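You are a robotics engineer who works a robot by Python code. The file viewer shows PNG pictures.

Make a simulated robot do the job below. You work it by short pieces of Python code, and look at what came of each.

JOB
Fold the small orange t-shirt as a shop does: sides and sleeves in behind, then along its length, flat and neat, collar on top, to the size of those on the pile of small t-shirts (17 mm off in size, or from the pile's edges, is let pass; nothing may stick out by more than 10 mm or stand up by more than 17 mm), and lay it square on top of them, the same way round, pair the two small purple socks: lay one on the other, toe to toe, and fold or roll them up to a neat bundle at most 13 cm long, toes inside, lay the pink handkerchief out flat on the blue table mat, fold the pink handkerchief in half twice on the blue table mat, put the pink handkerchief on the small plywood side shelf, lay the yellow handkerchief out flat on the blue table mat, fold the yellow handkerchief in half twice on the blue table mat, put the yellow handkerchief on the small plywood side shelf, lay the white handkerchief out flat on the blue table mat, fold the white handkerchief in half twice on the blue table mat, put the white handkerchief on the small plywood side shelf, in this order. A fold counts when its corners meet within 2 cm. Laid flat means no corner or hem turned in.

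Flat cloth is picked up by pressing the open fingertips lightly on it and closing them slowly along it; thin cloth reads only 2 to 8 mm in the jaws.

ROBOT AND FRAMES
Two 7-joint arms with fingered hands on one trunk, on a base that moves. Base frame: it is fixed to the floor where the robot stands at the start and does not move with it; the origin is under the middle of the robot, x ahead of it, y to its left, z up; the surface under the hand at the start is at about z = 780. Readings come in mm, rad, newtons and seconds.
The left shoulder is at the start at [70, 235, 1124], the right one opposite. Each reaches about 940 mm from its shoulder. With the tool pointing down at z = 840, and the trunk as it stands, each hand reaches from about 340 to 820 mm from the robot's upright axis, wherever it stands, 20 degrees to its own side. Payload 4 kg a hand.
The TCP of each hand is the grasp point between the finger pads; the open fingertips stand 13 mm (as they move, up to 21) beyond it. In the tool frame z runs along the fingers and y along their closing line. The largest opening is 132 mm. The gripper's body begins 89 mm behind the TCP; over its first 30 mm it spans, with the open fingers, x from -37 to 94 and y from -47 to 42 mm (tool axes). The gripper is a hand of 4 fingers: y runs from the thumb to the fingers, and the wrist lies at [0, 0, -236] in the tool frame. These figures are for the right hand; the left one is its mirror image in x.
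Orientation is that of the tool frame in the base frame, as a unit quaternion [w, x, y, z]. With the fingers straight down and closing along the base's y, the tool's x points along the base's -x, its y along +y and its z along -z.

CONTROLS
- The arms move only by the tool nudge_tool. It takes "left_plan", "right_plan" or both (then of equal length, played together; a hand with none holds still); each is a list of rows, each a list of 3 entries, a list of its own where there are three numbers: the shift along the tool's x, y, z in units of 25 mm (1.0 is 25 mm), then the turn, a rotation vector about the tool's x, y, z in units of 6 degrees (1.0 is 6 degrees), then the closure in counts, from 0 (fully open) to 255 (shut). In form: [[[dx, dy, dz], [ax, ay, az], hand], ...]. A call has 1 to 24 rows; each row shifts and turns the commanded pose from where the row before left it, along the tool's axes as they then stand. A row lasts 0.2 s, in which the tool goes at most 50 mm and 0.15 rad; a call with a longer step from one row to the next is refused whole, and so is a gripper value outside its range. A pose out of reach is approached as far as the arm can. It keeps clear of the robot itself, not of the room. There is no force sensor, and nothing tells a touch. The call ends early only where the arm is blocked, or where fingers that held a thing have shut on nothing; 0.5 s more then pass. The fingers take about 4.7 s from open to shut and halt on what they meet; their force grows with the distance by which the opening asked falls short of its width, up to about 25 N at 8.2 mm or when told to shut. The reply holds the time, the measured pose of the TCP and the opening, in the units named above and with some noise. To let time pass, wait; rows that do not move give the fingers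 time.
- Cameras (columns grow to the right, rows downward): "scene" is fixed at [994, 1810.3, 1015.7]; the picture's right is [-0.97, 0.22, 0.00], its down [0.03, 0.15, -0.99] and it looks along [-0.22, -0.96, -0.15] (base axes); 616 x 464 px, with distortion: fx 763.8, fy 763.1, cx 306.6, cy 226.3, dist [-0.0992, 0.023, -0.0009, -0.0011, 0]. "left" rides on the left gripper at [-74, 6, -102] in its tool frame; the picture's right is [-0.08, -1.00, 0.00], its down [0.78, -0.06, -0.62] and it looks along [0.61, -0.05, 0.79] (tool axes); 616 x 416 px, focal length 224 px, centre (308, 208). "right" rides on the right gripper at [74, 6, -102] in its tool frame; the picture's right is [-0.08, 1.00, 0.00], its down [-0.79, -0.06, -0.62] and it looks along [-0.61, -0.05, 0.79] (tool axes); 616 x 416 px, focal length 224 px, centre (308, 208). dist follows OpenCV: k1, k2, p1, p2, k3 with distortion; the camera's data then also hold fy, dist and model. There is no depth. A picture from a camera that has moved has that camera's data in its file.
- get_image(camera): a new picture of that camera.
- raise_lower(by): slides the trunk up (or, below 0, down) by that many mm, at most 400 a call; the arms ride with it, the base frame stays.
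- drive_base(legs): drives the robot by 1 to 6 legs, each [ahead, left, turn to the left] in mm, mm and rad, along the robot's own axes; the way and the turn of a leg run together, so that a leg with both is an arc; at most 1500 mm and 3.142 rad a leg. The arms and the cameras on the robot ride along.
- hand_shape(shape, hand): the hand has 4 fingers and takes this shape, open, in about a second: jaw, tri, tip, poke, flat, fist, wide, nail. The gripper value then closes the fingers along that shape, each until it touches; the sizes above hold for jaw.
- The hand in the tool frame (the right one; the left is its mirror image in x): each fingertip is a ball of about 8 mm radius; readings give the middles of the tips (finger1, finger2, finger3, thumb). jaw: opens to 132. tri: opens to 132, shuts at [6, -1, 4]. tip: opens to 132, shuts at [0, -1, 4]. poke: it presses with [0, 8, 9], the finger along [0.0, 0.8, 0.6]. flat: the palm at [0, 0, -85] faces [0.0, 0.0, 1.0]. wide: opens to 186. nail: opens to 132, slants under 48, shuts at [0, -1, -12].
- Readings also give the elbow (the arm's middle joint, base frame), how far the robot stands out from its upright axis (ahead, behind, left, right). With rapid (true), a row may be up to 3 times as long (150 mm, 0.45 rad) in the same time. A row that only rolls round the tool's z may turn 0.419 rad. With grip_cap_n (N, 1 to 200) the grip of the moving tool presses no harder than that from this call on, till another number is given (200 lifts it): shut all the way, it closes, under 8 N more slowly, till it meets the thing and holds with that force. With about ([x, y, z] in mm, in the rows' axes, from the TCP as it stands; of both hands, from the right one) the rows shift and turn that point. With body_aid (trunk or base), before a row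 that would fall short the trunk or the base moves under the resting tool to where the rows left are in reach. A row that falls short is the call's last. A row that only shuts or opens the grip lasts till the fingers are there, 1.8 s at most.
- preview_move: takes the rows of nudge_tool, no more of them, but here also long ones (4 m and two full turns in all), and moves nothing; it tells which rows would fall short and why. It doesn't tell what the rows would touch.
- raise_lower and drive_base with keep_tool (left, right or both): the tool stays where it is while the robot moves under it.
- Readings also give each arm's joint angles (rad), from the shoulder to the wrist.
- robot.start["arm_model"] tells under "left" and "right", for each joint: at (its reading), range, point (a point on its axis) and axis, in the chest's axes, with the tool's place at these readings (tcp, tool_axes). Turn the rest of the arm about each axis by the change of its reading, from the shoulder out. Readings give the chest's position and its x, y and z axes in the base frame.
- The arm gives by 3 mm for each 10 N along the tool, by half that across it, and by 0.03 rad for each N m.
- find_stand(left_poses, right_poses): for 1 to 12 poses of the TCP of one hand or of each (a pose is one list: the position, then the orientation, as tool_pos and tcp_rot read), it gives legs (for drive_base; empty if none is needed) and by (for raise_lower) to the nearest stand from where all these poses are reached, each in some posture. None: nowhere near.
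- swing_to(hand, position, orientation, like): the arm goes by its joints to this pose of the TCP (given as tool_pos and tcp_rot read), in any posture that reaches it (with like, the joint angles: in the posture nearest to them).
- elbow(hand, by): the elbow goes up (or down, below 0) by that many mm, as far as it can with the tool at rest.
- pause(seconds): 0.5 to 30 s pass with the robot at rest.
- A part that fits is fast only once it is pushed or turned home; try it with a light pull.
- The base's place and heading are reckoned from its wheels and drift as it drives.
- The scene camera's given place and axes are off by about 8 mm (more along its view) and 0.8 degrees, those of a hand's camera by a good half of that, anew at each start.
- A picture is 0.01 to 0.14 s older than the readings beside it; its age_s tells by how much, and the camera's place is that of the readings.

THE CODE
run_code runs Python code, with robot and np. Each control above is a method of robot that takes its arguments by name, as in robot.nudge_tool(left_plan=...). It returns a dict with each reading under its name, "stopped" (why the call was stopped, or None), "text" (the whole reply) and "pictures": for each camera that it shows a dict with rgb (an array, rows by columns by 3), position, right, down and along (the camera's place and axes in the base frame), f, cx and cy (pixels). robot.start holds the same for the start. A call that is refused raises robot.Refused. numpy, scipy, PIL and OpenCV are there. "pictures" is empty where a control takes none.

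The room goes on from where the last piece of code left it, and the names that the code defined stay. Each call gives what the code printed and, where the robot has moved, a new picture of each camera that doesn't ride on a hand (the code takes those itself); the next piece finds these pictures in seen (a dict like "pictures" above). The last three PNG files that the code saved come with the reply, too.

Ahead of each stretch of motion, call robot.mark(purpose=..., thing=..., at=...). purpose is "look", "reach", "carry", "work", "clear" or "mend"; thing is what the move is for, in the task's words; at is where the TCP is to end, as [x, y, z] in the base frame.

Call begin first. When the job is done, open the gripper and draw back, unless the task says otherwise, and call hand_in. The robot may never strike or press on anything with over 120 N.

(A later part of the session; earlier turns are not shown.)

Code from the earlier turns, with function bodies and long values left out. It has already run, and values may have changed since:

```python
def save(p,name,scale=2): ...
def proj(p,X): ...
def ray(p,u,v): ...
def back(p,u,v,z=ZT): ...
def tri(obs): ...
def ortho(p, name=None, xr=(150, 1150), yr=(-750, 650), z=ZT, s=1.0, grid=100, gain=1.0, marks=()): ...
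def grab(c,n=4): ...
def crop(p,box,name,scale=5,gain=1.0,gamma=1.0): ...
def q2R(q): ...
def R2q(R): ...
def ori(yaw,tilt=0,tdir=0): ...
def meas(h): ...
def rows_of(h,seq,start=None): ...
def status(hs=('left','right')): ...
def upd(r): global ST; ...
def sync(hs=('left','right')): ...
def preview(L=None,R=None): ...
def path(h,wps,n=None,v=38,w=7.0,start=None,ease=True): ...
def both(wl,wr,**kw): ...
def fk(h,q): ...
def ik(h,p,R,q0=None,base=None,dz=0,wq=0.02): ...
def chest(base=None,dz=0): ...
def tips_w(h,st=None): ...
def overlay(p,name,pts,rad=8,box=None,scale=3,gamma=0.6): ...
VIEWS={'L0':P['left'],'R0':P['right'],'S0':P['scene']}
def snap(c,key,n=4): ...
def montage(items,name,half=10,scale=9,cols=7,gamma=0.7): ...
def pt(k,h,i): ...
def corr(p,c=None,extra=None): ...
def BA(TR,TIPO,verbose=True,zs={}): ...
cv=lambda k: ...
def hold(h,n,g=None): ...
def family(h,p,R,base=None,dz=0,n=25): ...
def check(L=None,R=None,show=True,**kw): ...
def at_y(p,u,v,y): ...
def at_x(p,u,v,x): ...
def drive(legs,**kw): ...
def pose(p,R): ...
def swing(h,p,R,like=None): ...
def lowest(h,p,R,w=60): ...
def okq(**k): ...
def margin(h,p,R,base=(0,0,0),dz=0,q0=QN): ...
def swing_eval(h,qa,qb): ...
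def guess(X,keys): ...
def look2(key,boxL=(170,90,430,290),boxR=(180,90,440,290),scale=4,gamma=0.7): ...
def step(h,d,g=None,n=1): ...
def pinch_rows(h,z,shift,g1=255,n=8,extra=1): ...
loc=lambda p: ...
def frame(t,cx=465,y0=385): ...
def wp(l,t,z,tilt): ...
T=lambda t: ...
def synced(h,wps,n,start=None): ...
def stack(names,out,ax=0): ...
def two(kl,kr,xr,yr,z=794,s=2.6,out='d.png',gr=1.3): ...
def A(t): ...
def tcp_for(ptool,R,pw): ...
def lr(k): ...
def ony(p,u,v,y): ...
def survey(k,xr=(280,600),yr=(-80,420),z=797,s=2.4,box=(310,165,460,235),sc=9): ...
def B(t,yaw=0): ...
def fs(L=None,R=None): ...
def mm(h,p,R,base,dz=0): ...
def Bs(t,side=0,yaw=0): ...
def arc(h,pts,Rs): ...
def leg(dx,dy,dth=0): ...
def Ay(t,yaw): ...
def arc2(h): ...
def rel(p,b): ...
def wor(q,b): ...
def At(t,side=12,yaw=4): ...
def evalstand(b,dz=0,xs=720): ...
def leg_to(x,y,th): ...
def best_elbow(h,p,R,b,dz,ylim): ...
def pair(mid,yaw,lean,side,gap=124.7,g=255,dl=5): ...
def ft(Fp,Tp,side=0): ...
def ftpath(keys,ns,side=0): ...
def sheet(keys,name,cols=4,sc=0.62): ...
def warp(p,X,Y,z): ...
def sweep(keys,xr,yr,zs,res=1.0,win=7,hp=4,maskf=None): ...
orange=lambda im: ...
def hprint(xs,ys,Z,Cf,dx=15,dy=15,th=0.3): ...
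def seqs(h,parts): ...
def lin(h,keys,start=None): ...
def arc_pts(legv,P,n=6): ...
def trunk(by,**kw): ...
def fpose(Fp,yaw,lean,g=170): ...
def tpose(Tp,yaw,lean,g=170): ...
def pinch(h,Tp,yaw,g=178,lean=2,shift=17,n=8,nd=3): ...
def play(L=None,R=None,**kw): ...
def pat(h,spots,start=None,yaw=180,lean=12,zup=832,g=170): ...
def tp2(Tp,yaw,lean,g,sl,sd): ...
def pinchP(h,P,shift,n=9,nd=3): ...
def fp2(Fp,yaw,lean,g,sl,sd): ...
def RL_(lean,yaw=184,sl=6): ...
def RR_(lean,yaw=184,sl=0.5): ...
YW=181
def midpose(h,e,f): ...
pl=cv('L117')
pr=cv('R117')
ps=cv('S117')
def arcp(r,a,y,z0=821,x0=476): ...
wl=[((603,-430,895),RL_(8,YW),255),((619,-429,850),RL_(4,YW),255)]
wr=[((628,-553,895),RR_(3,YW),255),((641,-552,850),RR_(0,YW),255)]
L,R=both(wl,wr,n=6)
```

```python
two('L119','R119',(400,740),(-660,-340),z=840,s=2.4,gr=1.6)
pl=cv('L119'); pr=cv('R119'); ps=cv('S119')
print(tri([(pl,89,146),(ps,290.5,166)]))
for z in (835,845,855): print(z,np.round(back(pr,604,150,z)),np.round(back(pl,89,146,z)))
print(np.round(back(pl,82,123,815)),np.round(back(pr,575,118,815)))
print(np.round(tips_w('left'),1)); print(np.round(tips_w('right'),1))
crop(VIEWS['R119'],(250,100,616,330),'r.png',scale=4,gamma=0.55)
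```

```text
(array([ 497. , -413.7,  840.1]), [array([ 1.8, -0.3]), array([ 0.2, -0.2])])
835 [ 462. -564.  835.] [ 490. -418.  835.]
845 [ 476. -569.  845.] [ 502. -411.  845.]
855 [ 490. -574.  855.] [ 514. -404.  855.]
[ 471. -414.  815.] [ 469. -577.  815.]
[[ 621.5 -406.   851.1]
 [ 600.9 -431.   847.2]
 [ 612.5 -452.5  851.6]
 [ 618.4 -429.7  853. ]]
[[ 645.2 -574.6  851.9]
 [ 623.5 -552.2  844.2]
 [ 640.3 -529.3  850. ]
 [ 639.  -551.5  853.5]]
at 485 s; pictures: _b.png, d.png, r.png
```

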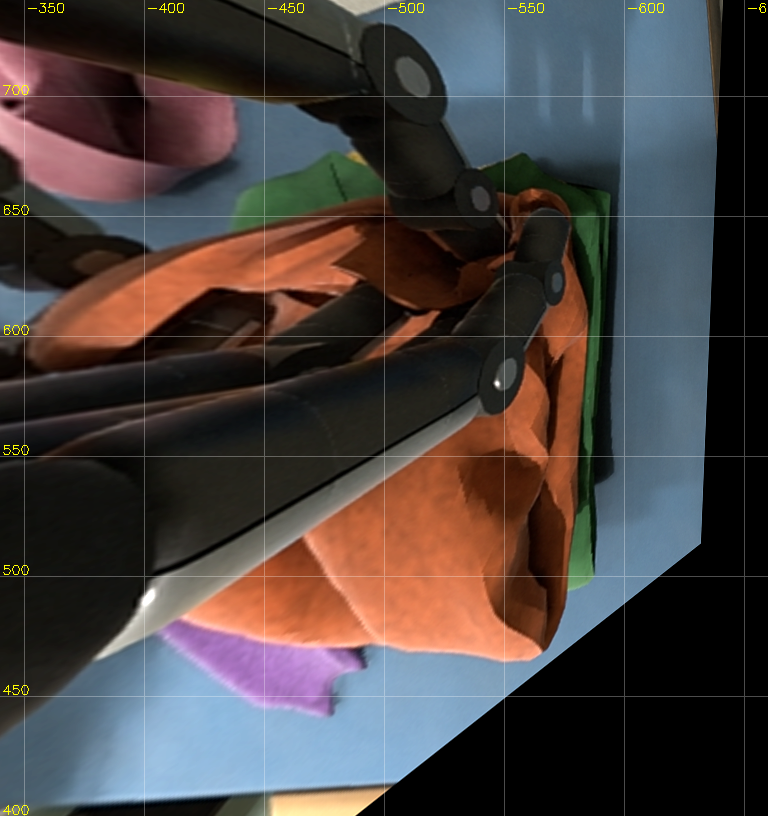

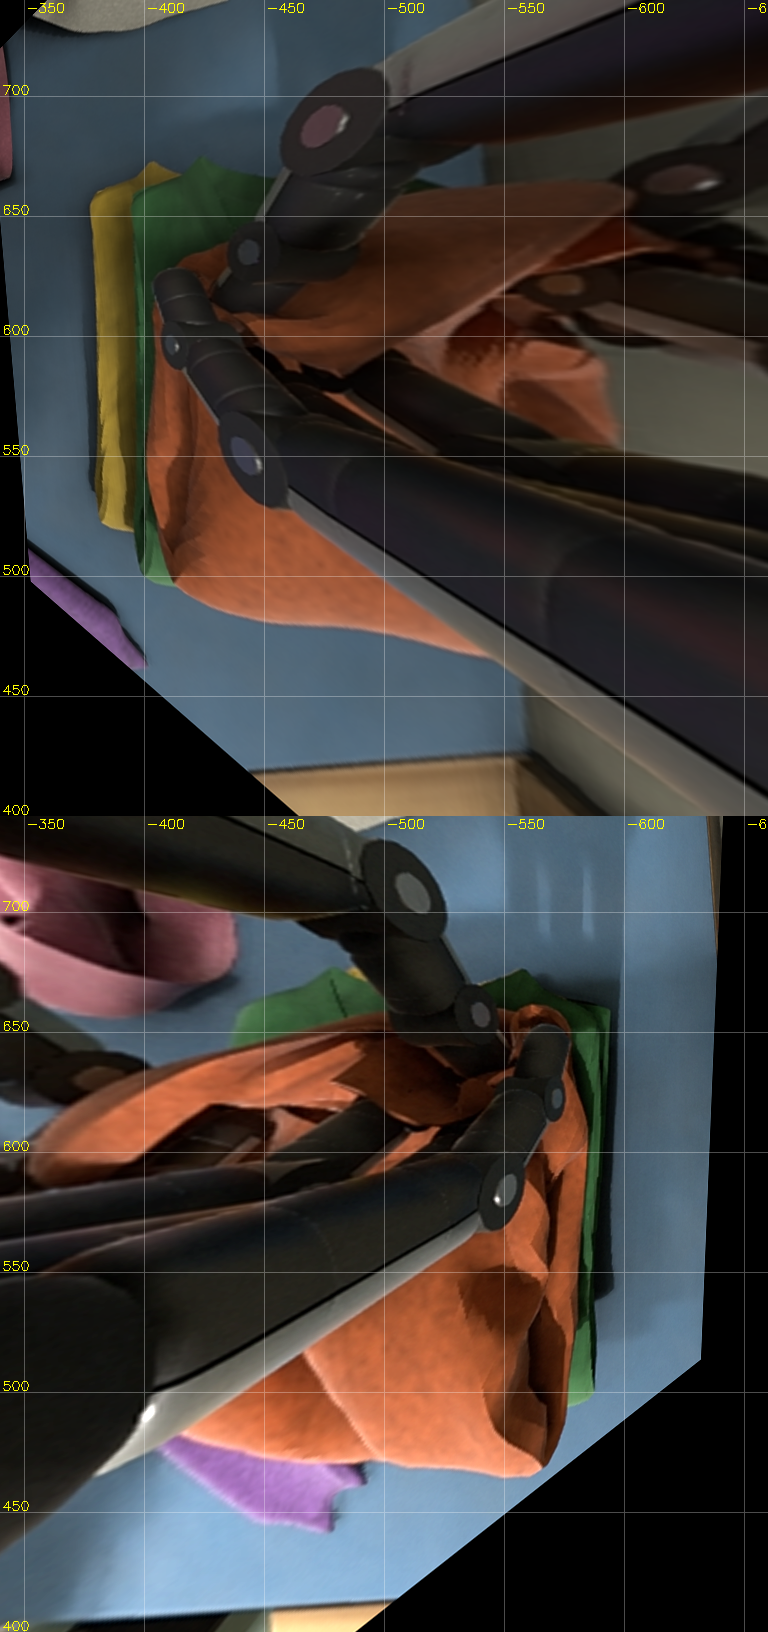

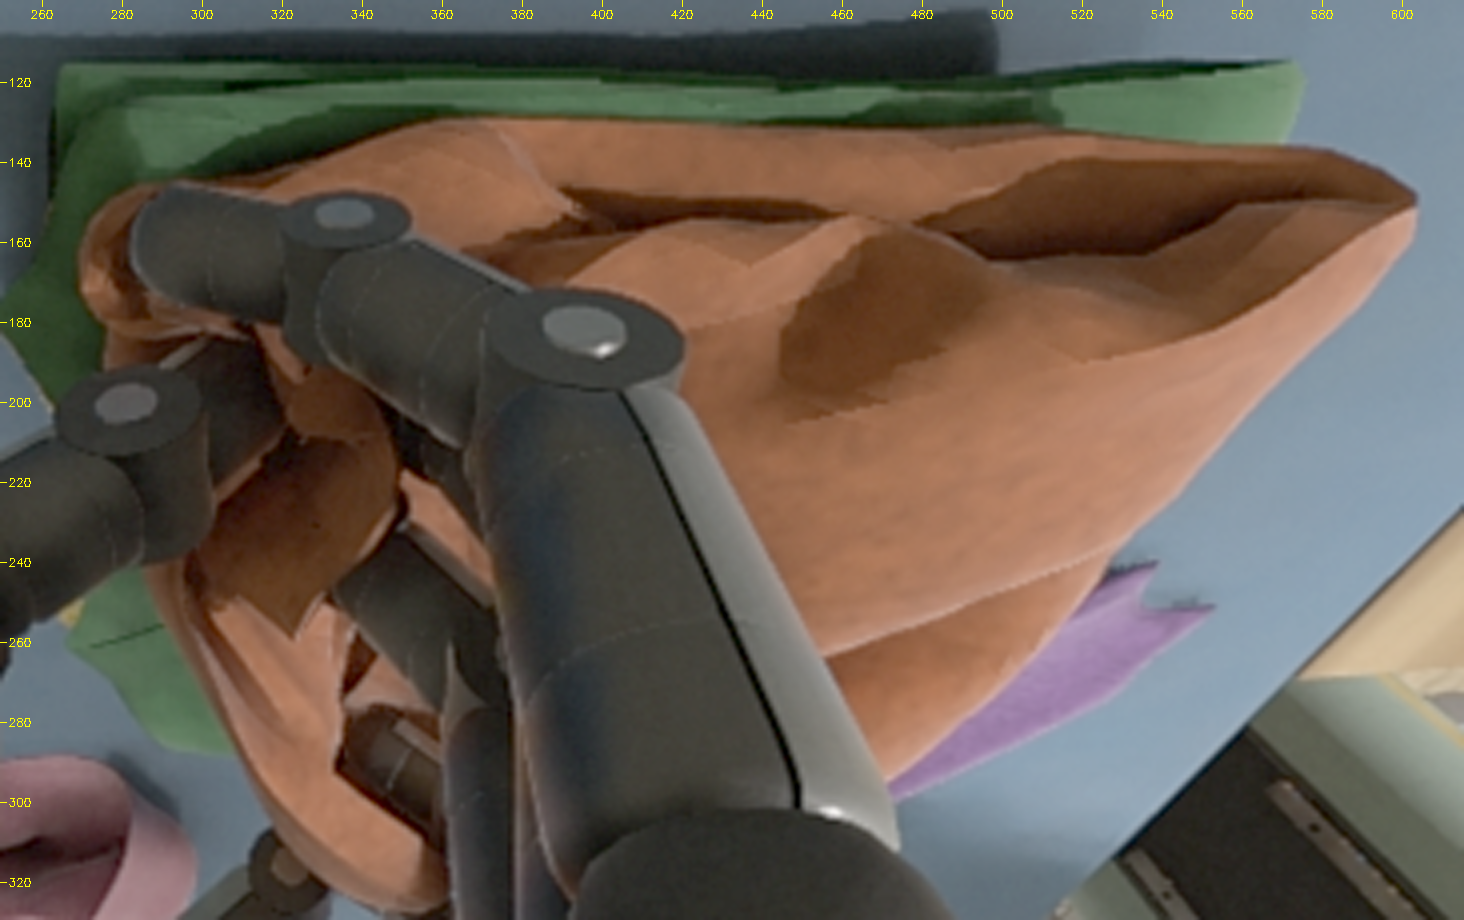

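```python
robot.mark(purpose='carry',thing='small orange t-shirt',at=[618,-492,858])
play(L=lin('left',[((603,-429,858),RL_(6,YW),255,3)]),R=lin('right',[((635,-553,856),RR_(2,YW),255,3)]))
snap('left','L120',n=6); snap('right','R120',n=6); two('L120','R120',(400,740),(-660,-340),z=840,s=2.4,gr=1.6)
snap('scene','S120',n=12); crop(VIEWS['S120'],(200,120,320,200),'s.png',scale=9,gamma=0.6)
```

```text
left pos [ 602.5 -429.2  858.4] err [-0.5 -0.2  0.4] rot err deg [ 0.1 -0.   0.2] w 1.8 g 255.0 
   q [1.702, -0.328, -2.368, 0.805, -0.817, 0.714, 0.239] elbow [478.1, -134.0, 1268.9] 
   tips [[-23.2, -3.6, -1.4], [0.8, 17.0, 6.5], [22.9, 6.0, 3.5], [0.5, 0.0, -0.7]]
right pos [ 633.9 -552.5  857.2] err [-1.1  0.5  1.2] rot err deg [0.1 0.2 0.3] w 0.0 g 255.0 
   q [1.672, 0.159, -2.339, 0.766, -1.096, 0.602, -1.297] elbow [353.1, -484.0, 1261.8] 
   tips [[23.2, -4.3, 0.1], [0.4, 16.9, 8.0], [-22.2, -0.4, 2.2], [0.0, 1.4, -1.4]]
t 486.3 base [77.0, -68.7, -0.412] chest [94.2, -79.7, 1250.2] stopped None
at 486 s; pictures: scene, _b.png, d.png, s.png
```

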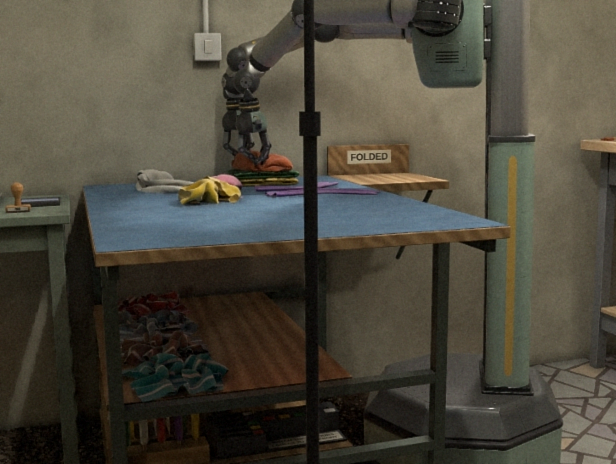

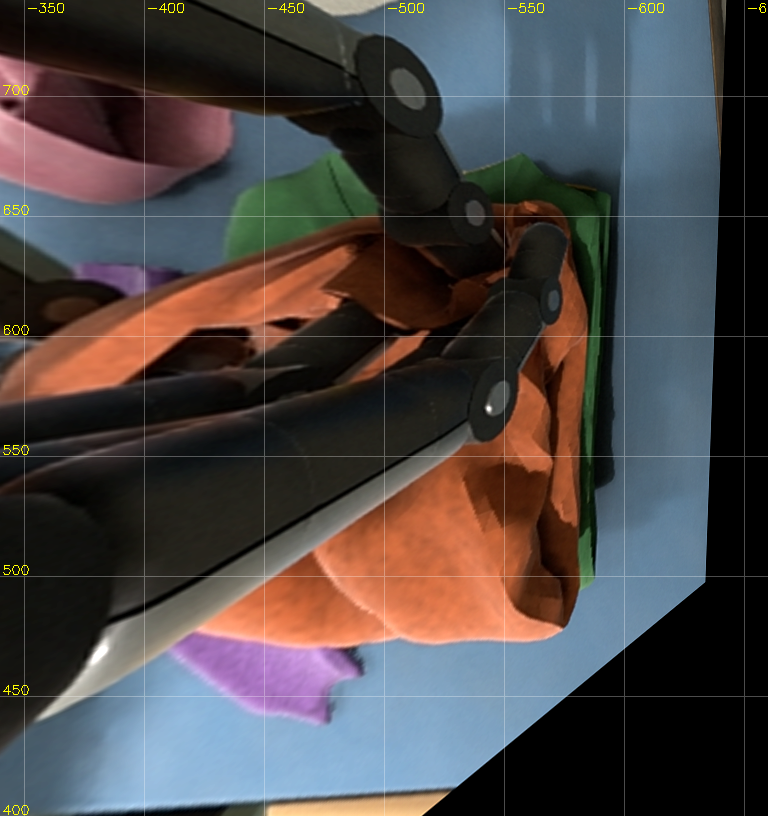

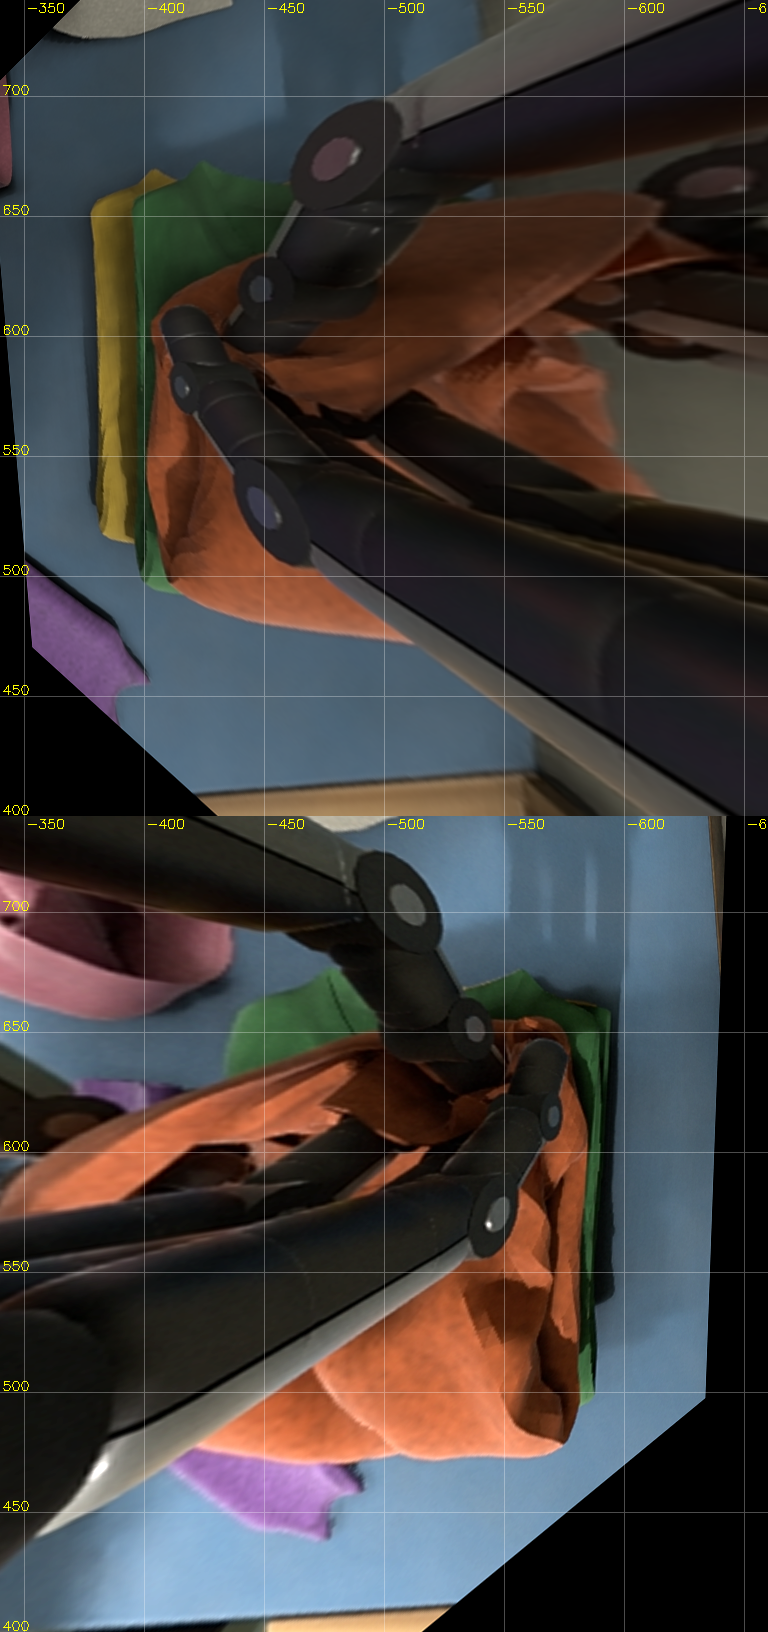

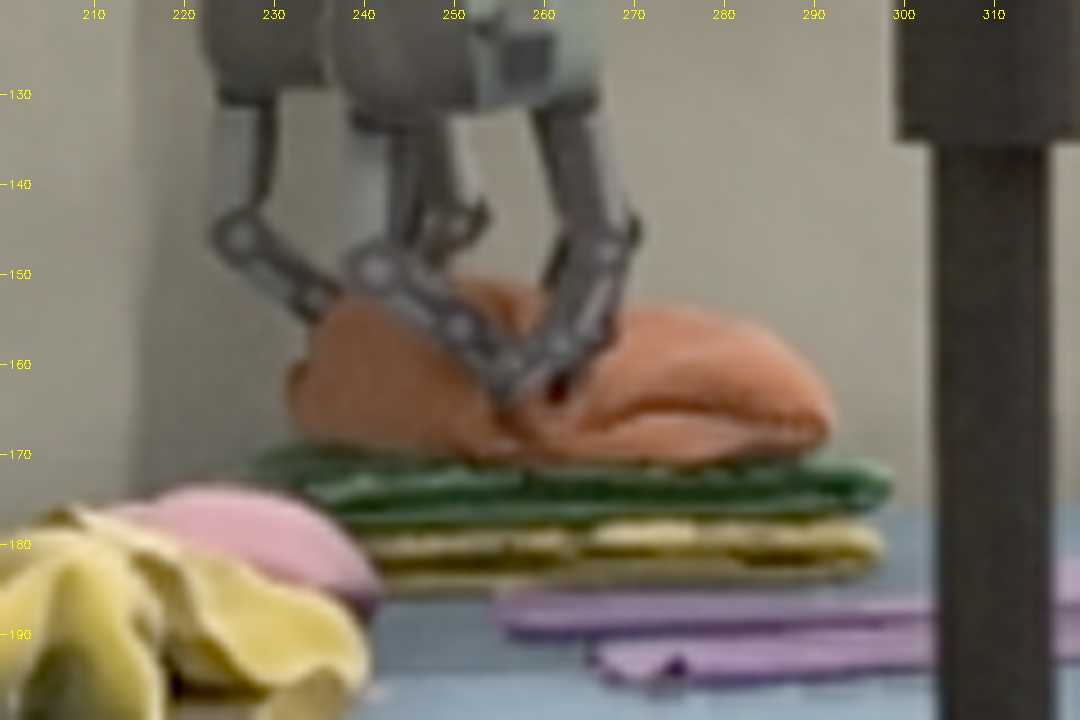

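```python
robot.mark(purpose='mend',thing='small orange t-shirt',at=[440,-493,1000])
wl=[((572,-430,925),RL_(10,YW),255),((505,-431,968),RL_(13,YW),255),((440,-431,984),RL_(14,YW),255)]
wr=[((600,-553,935),RR_(3,YW),255),((530,-554,990),RR_(3,YW),255),((462,-554,1012),RR_(3,YW),255)]
L=synced('left',wl,8); R=synced('right',wr,8)
print([round(np.linalg.norm(a[0]-b_[0])) for a,b_ in zip(L,R)])
play(L=L,R=R)
snap('left','L121',n=6); snap('right','R121',n=6); two('L121','R121',(400,740),(-660,-340),z=835,s=2.4,gr=1.6)
snap('scene','S121',n=12); crop(VIEWS['S121'],(220,85,350,200),'s.png',scale=8,gamma=0.6)
```

```text
[128, 127, 127, 127, 127, 128, 128, 128]
left pos [ 439.8 -431.8  984.5] err [-0.2 -0.8  0.5] rot err deg [ 0.1  0.  -0.2] w 1.8 g 255 
   q [1.944, -0.199, -1.951, 1.323, -0.983, 0.628, 0.497] elbow [486.9, -98.9, 1360.0] 
   tips [[-23.2, -3.6, -1.4], [0.8, 17.0, 6.5], [22.9, 6.0, 3.5], [-0.7, -0.3, -1.1]]
right pos [ 461.7 -554.1 1012. ] err [-0.3 -0.1 -0. ] rot err deg [-0.3 -0.1  0.1] w 0.0 g 255 
   q [2.15, 0.726, -2.18, 1.744, -1.339, 0.396, -1.077] elbow [185.2, -605.0, 1386.1] 
   tips [[23.2, -4.3, 0.1], [0.4, 16.9, 8.0], [-22.2, -0.4, 2.2], [0.0, 1.4, -1.4]]
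t 488.5 base [77.0, -68.7, -0.412] chest [92.7, -80.0, 1250.4] stopped None
at 491 s; pictures: scene, _b.png, d.png, s.png
```

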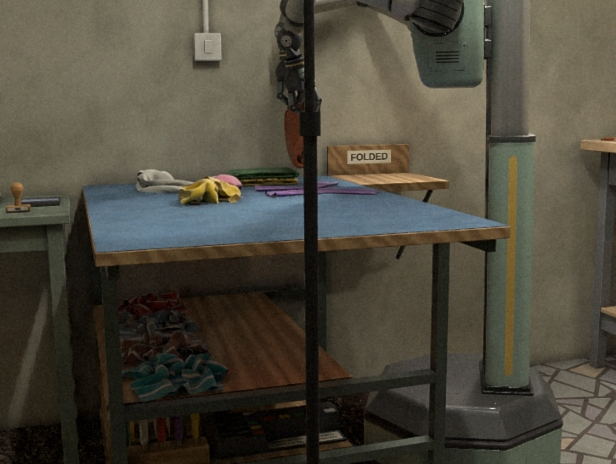

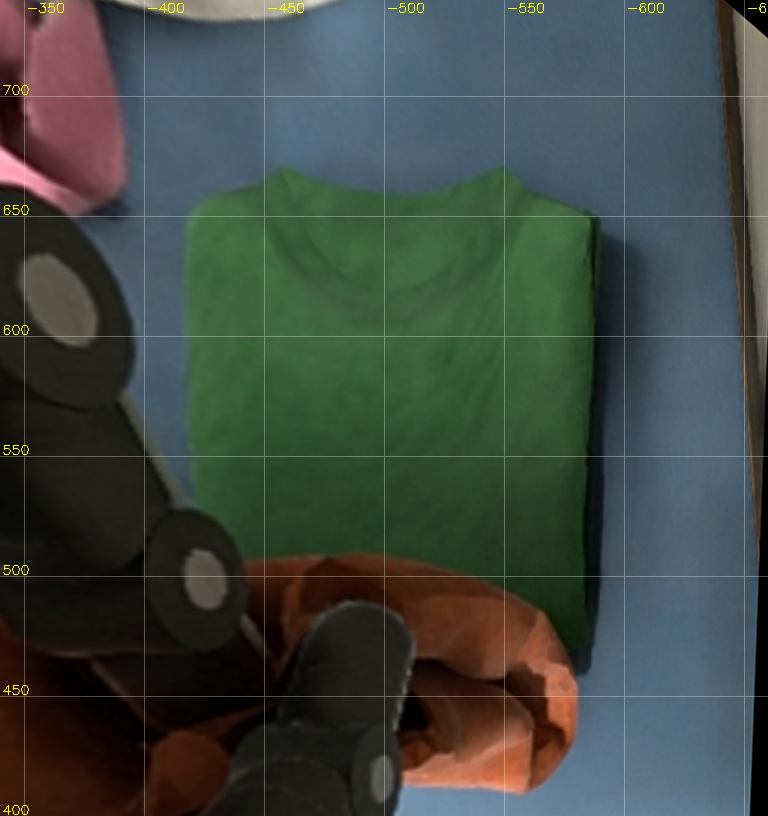

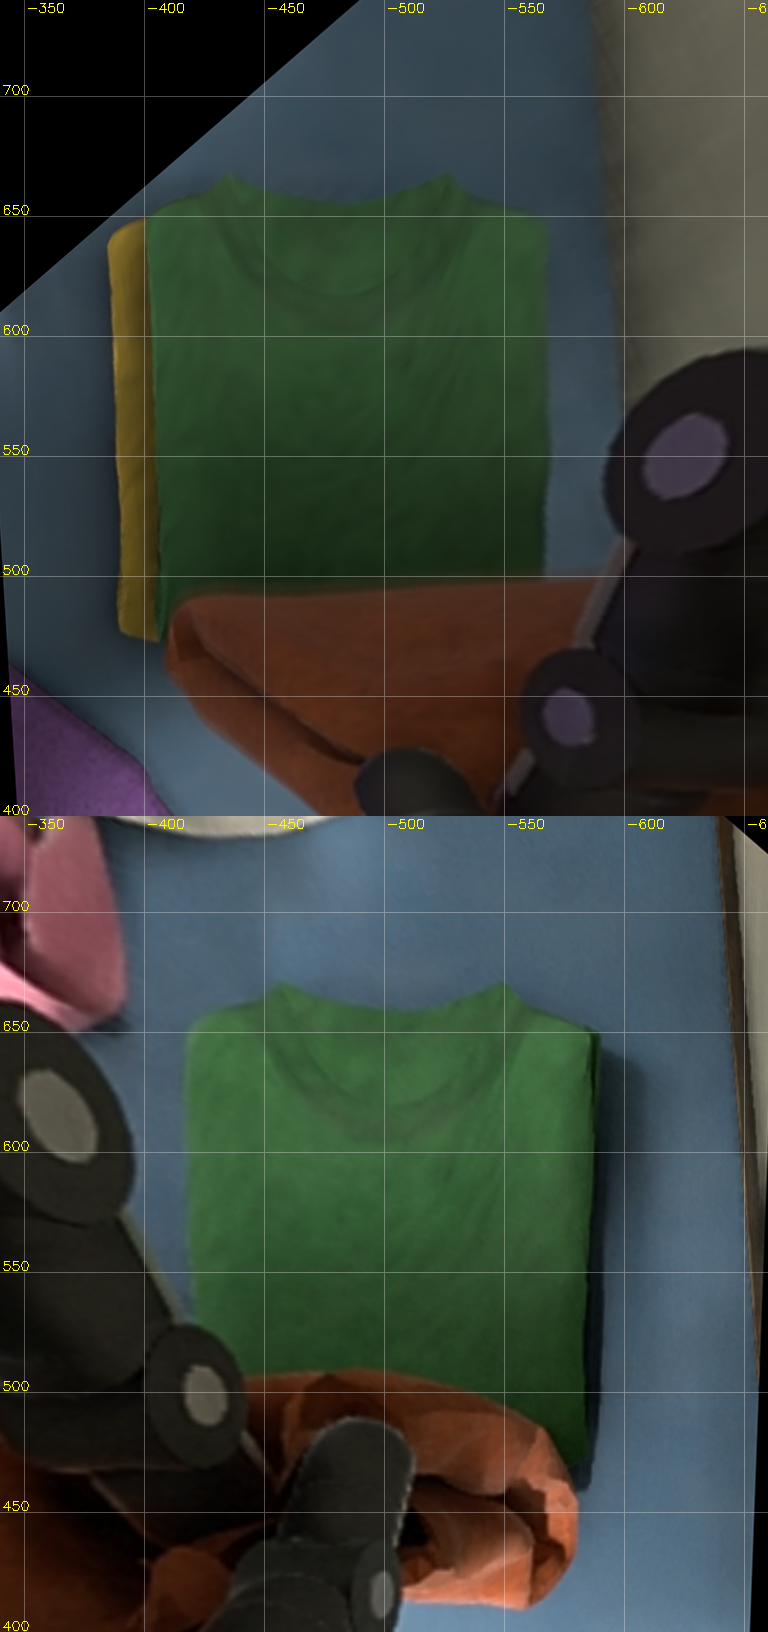

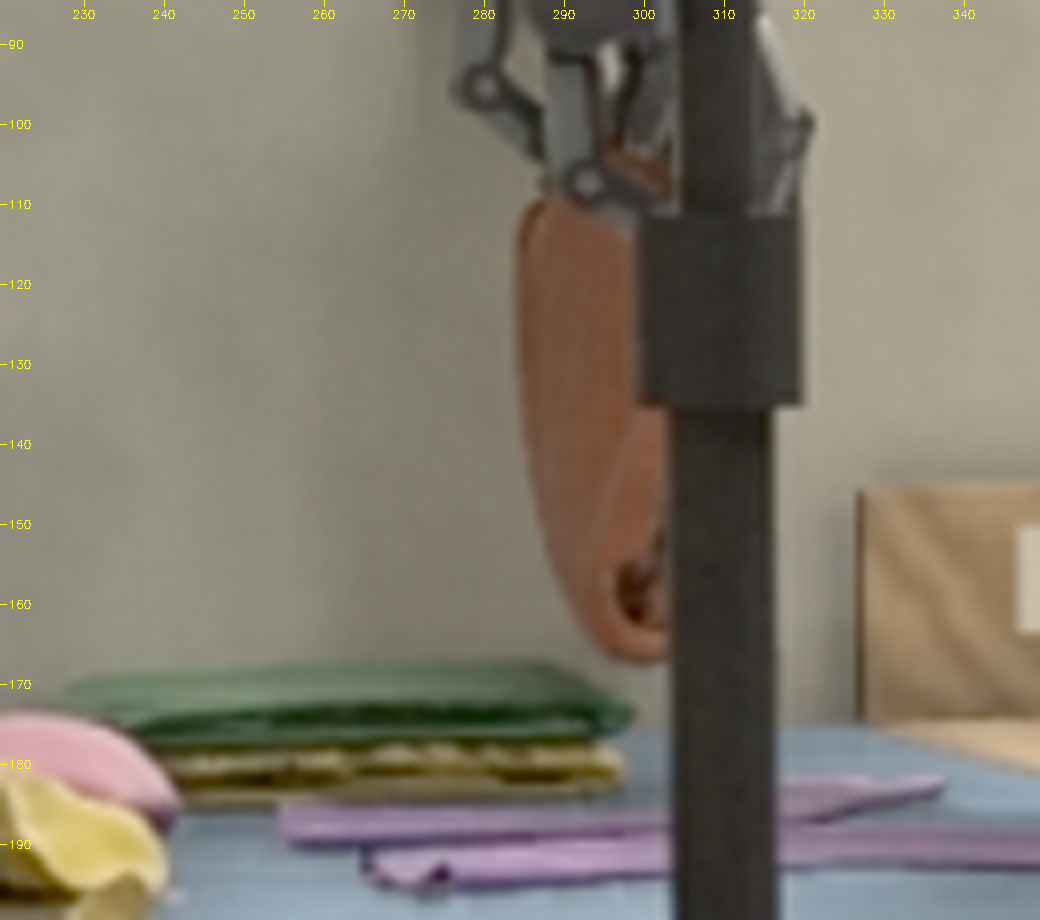

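```python
robot.mark(purpose='carry',thing='small orange t-shirt',at=[615,-492,855])
L=lin('left',[((445,-431,970),RL_(14,YW),255,2),((463,-431,964),RL_(14,YW),255,2)])
R=lin('right',[((475,-554,1005),RR_(3,YW),255,2),((493,-554,990),RR_(3,YW),255,2)])
for a,rl,rr in ((12,141,167),(24,139,166),(36,137,165),(48,135,164),(60,133,163),(69,132,163),(75,132,163)):
    L.append((arcp(rl,a-5+a*0.07,-431+a*0.02,x0=472),RL_(14-a*0.11,YW),255)); R.append((arcp(rr,a+4,-554+a*0.02,x0=472),RR_(3-a*0.03,YW),255))
print([round(np.linalg.norm(a[0]-b_[0])) for a,b_ in zip(L,R)])
play(L=L,R=R)
snap('left','L122',n=6); snap('right','R122',n=6); two('L122','R122',(400,740),(-660,-340),z=840,s=2.4,gr=1.6)
snap('scene','S122',n=12); crop(VIEWS['S122'],(200,120,320,200),'s.png',scale=9,gamma=0.6)
```

```text
[130, 131, 130, 129, 128, 127, 127, 127, 127, 127, 127]
left pos [ 599.2 -429.7  855.9] err [-0.5 -0.2  1.3] rot err deg [ 0.2  0.3 -0.3] w 1.8 g 255 
   q [1.698, -0.333, -2.377, 0.81, -0.803, 0.716, 0.248] elbow [477.0, -135.0, 1269.1] 
   tips [[-23.2, -3.6, -1.4], [0.8, 17.0, 6.5], [22.9, 6.0, 3.5], [-0.6, -0.3, -0.6]]
right pos [ 631.9 -551.9  854.3] err [-0.1  0.6  2.2] rot err deg [0.1 0.5 0.3] w 0.0 g 255 
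   q [1.642, 0.201, -2.218, 0.777, -1.155, 0.494, -1.349] elbow [347.1, -494.0, 1256.1] 
   tips [[23.2, -4.3, 0.1], [0.4, 16.9, 8.0], [-22.2, -0.4, 2.2], [0.0, 1.4, -1.4]]
t 493.4 base [76.9, -68.7, -0.412] chest [94.0, -79.9, 1251.2] stopped None
at 493 s; pictures: scene, _b.png, d.png, s.png
```

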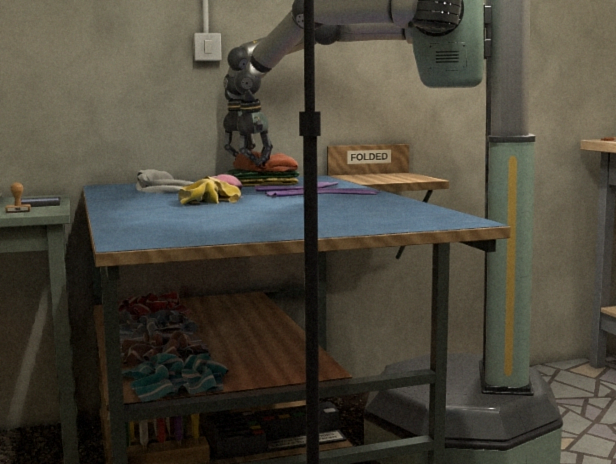

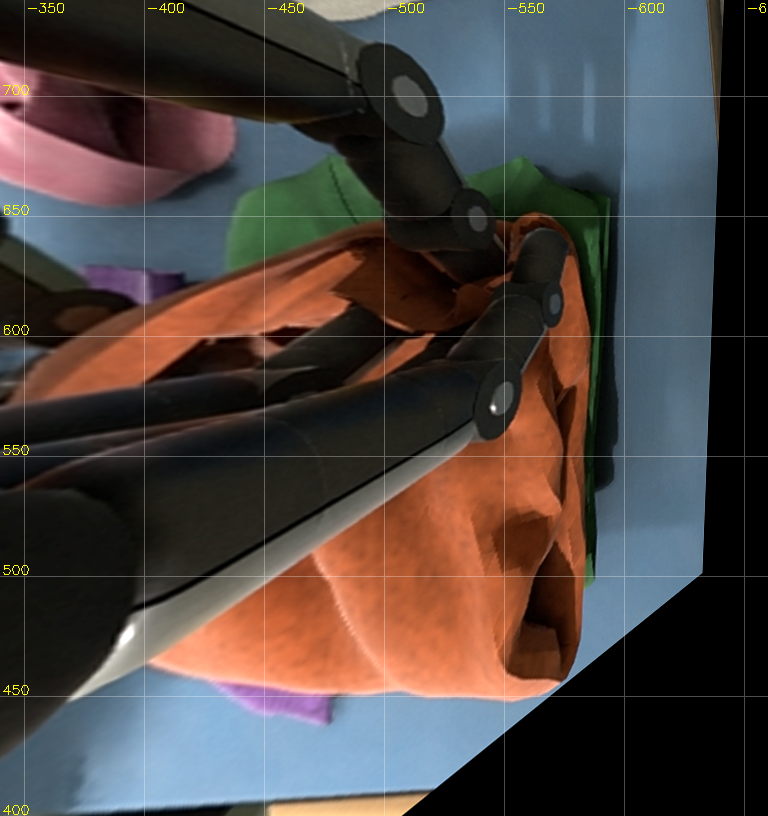

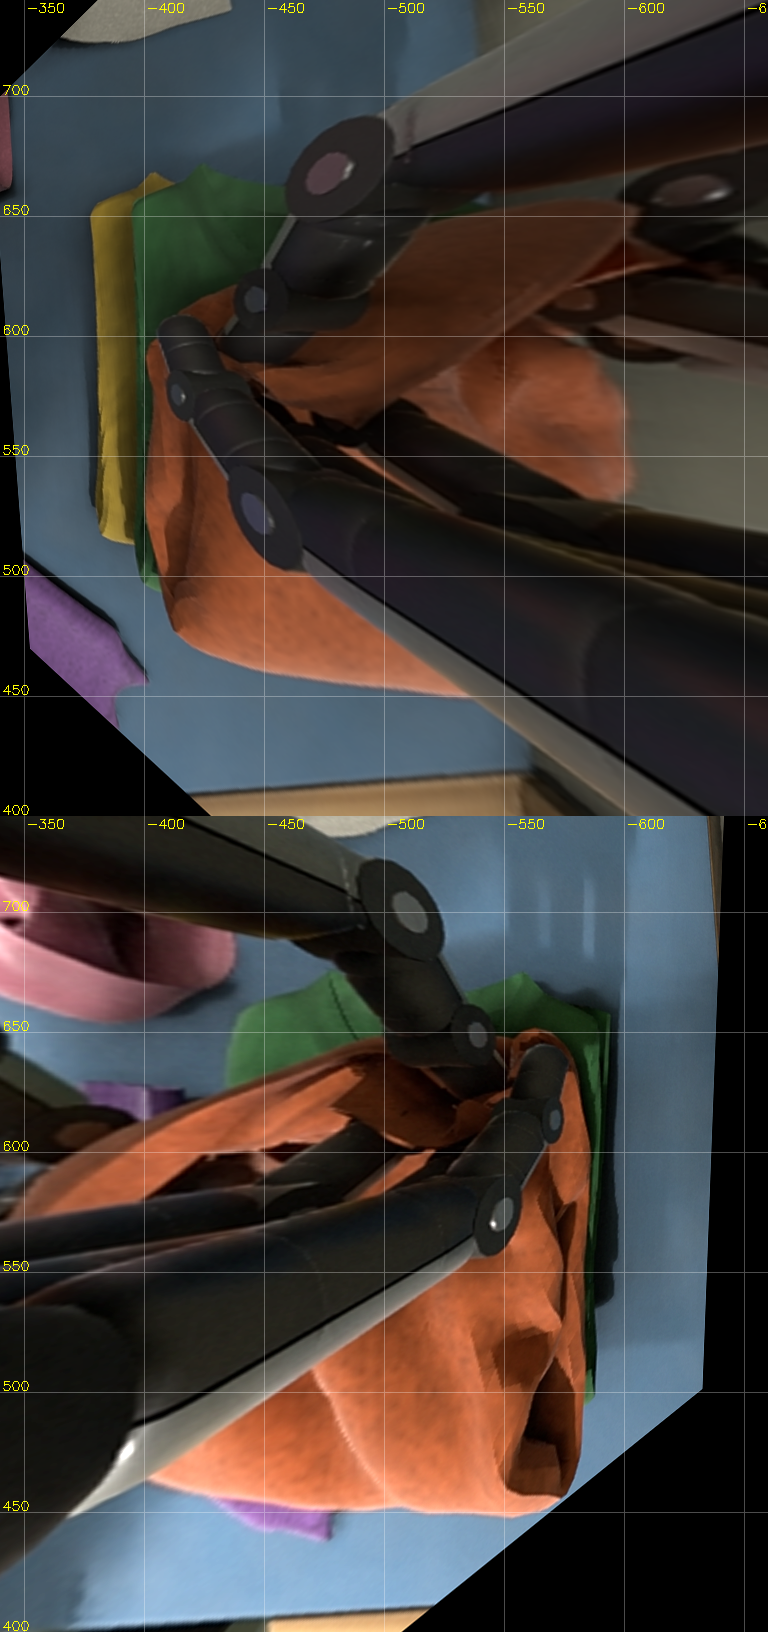

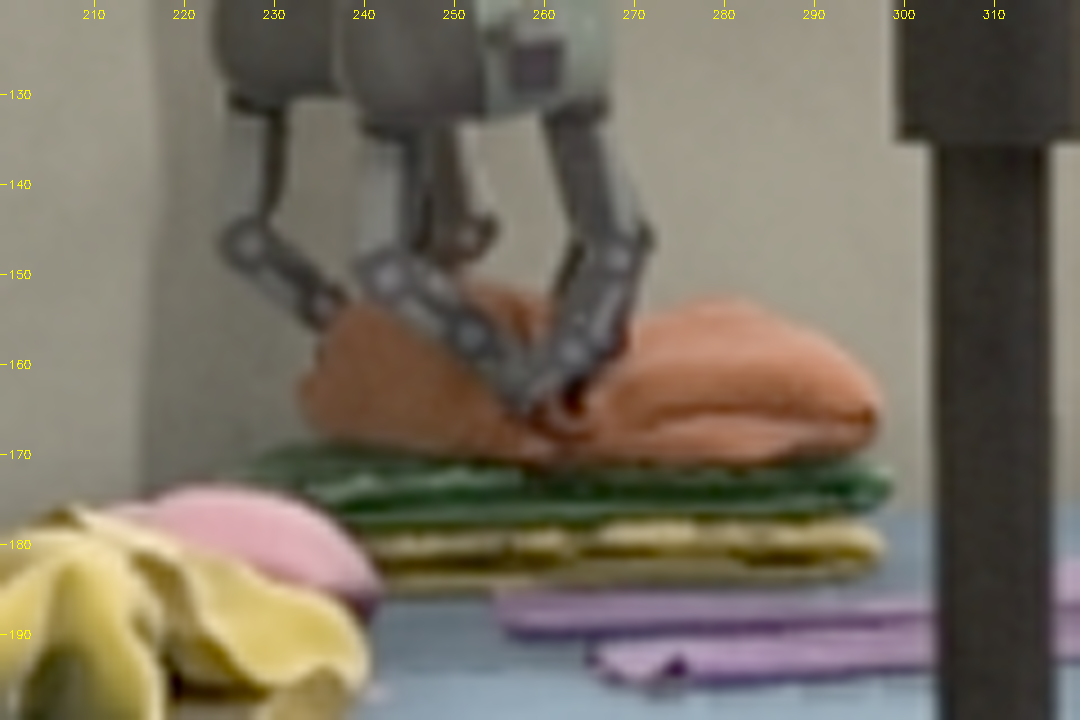

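```python
robot.mark(purpose='clear',thing='small orange t-shirt',at=[645,-492,870])
def FL(x,y,z,lean,g,sl=5): return fp2((x,y,z),YW,lean,g,sl,YW+90)
def FR(x,y,z,lean,g,sl=1): return fp2((x,y,z),YW,lean,g,sl,YW-90)
print(np.round(tips_w('left'),1),np.round(tips_w('right'),1))
L=[];R=[]
for i in range(10):
    f=(i+1)/10; g=255-100*f
    L.append(FL(590+8*f,-429.5,850,-5+25*f,g)); R.append(FR(621+4*f,-553-f,848,0+20*f,g))
L=[(p,r,155) for p,r,g in L]; R=[(p,r,155) for p,r,g in R]
play(L=L,R=R)
snap('left','L123',n=6); snap('right','R123',n=6); lr('123')
snap('scene','S123',n=12); crop(VIEWS['S123'],(200,120,320,200),'s.png',scale=9,gamma=0.6)
```

```text
[[ 602.6 -406.5  854.6]
 [ 581.6 -431.2  851.3]
 [ 593.2 -452.8  855.4]
 [ 599.6 -429.   856.4]] [[ 636.7 -575.   853.9]
 [ 614.8 -552.6  846.7]
 [ 631.8 -529.7  852.3]
 [ 630.5 -551.9  855.7]]
left pos [ 627.9 -427.6  866.6] err [-0.5 -0.1  0.3] rot err deg [ 0.1  0.3 -0.4] w 52.5 g 155 
   q [1.679, -0.309, -2.124, 0.986, -1.108, 0.031, 0.23] elbow [479.0, -132.9, 1268.0] 
   tips [[-22.7, 33.8, 5.6], [0.0, 32.9, 4.8], [23.1, 33.5, 5.2], [0.2, -36.1, 2.8]]
right pos [ 655.9 -553.9  865.1] err [ 0.5 -0.1  0.7] rot err deg [-0.1 -0.   0.2] w 52.1 g 155 
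   q [1.642, 0.559, -1.993, 1.274, -0.871, 0.059, -1.23] elbow [268.0, -586.0, 1259.1] 
   tips [[22.5, 33.2, 5.0], [0.0, 34.3, 5.2], [-23.1, 32.7, 4.5], [0.2, -35.6, 3.0]]
t 495.9 base [77.0, -68.7, -0.412] chest [93.7, -80.1, 1250.6] stopped None
at 496 s; pictures: scene, lr.png, s.png
```

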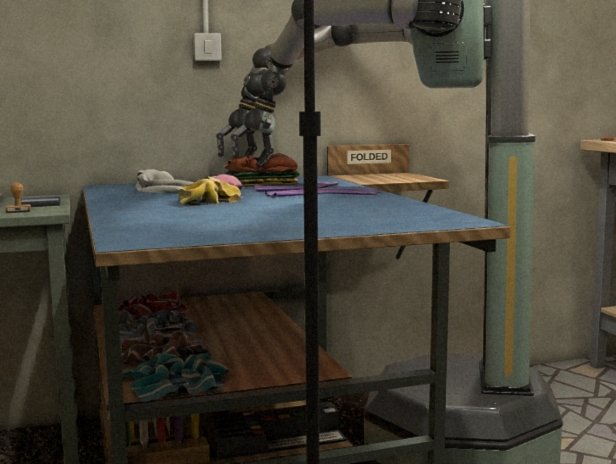

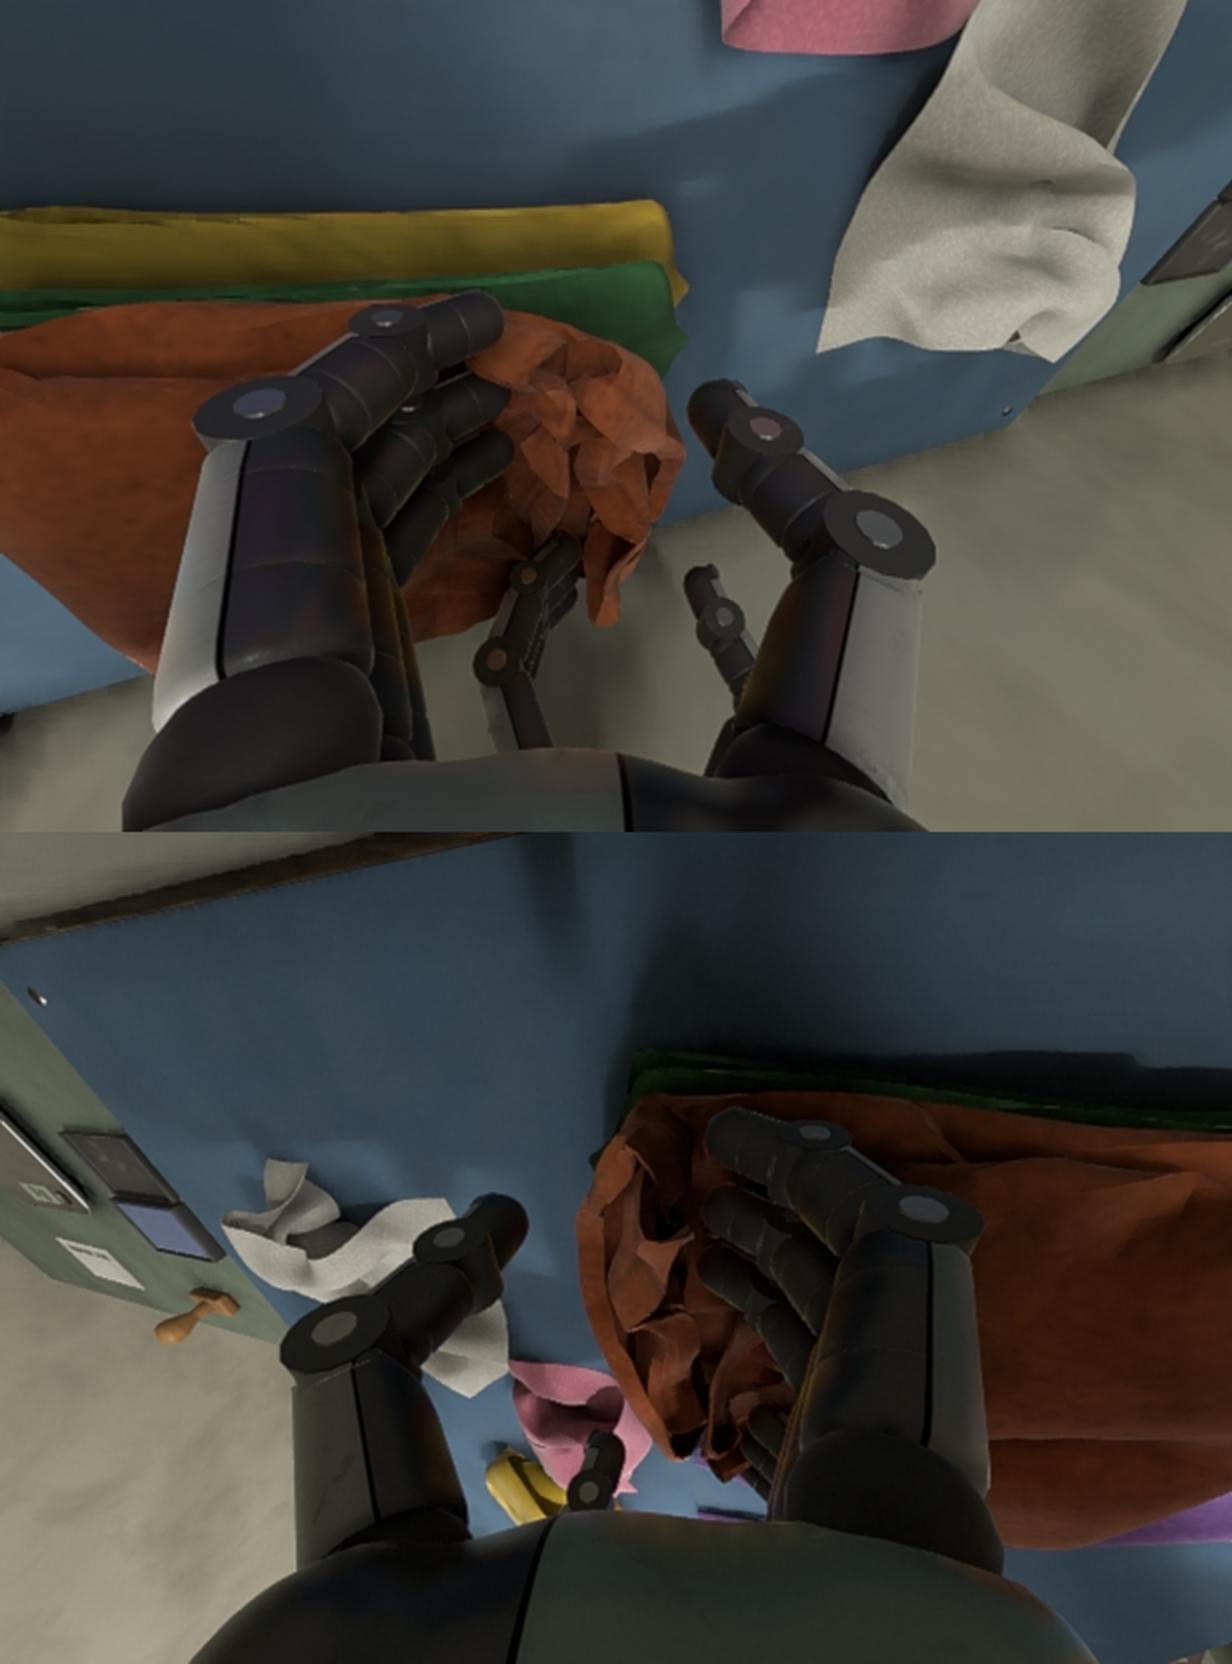

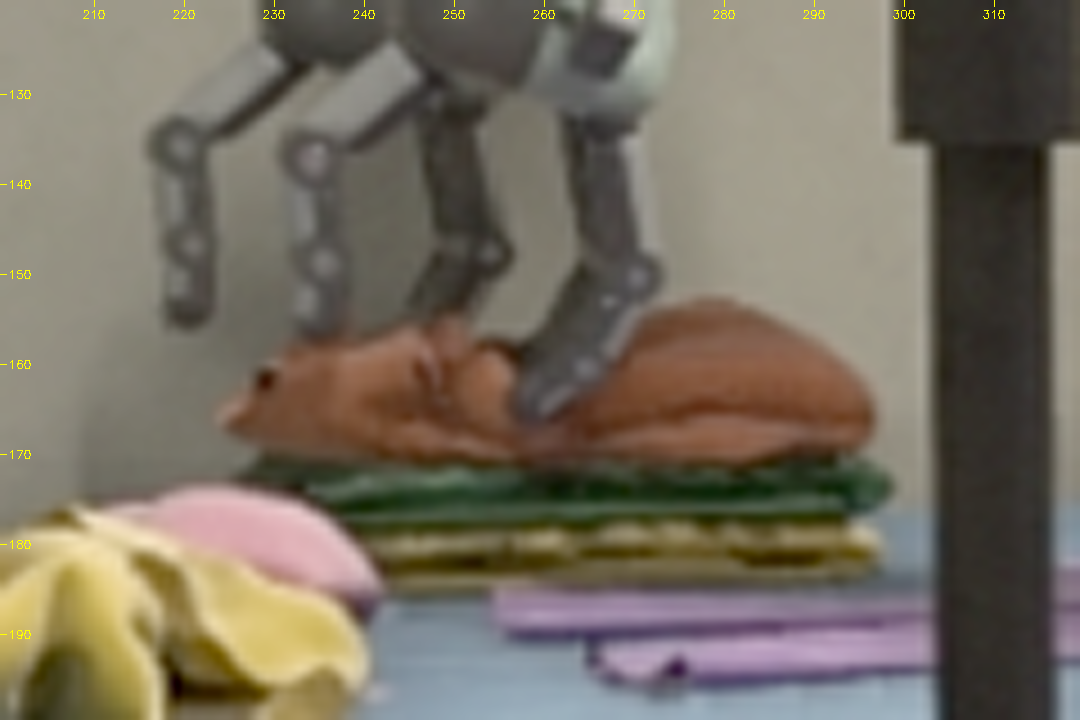

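```python
snap('left','L123',n=12); snap('right','R123',n=12)
crop(VIEWS['L123'],(190,130,370,330),'l.png',scale=7,gain=1.6,gamma=0.65)
crop(VIEWS['R123'],(275,115,500,335),'r.png',scale=6,gain=2.0,gamma=0.6)
two('L123','R123',(520,740),(-640,-360),z=845,s=3.2,gr=2.2)
```

```text
at 496 s; pictures: _a.png, _b.png, d.png
```

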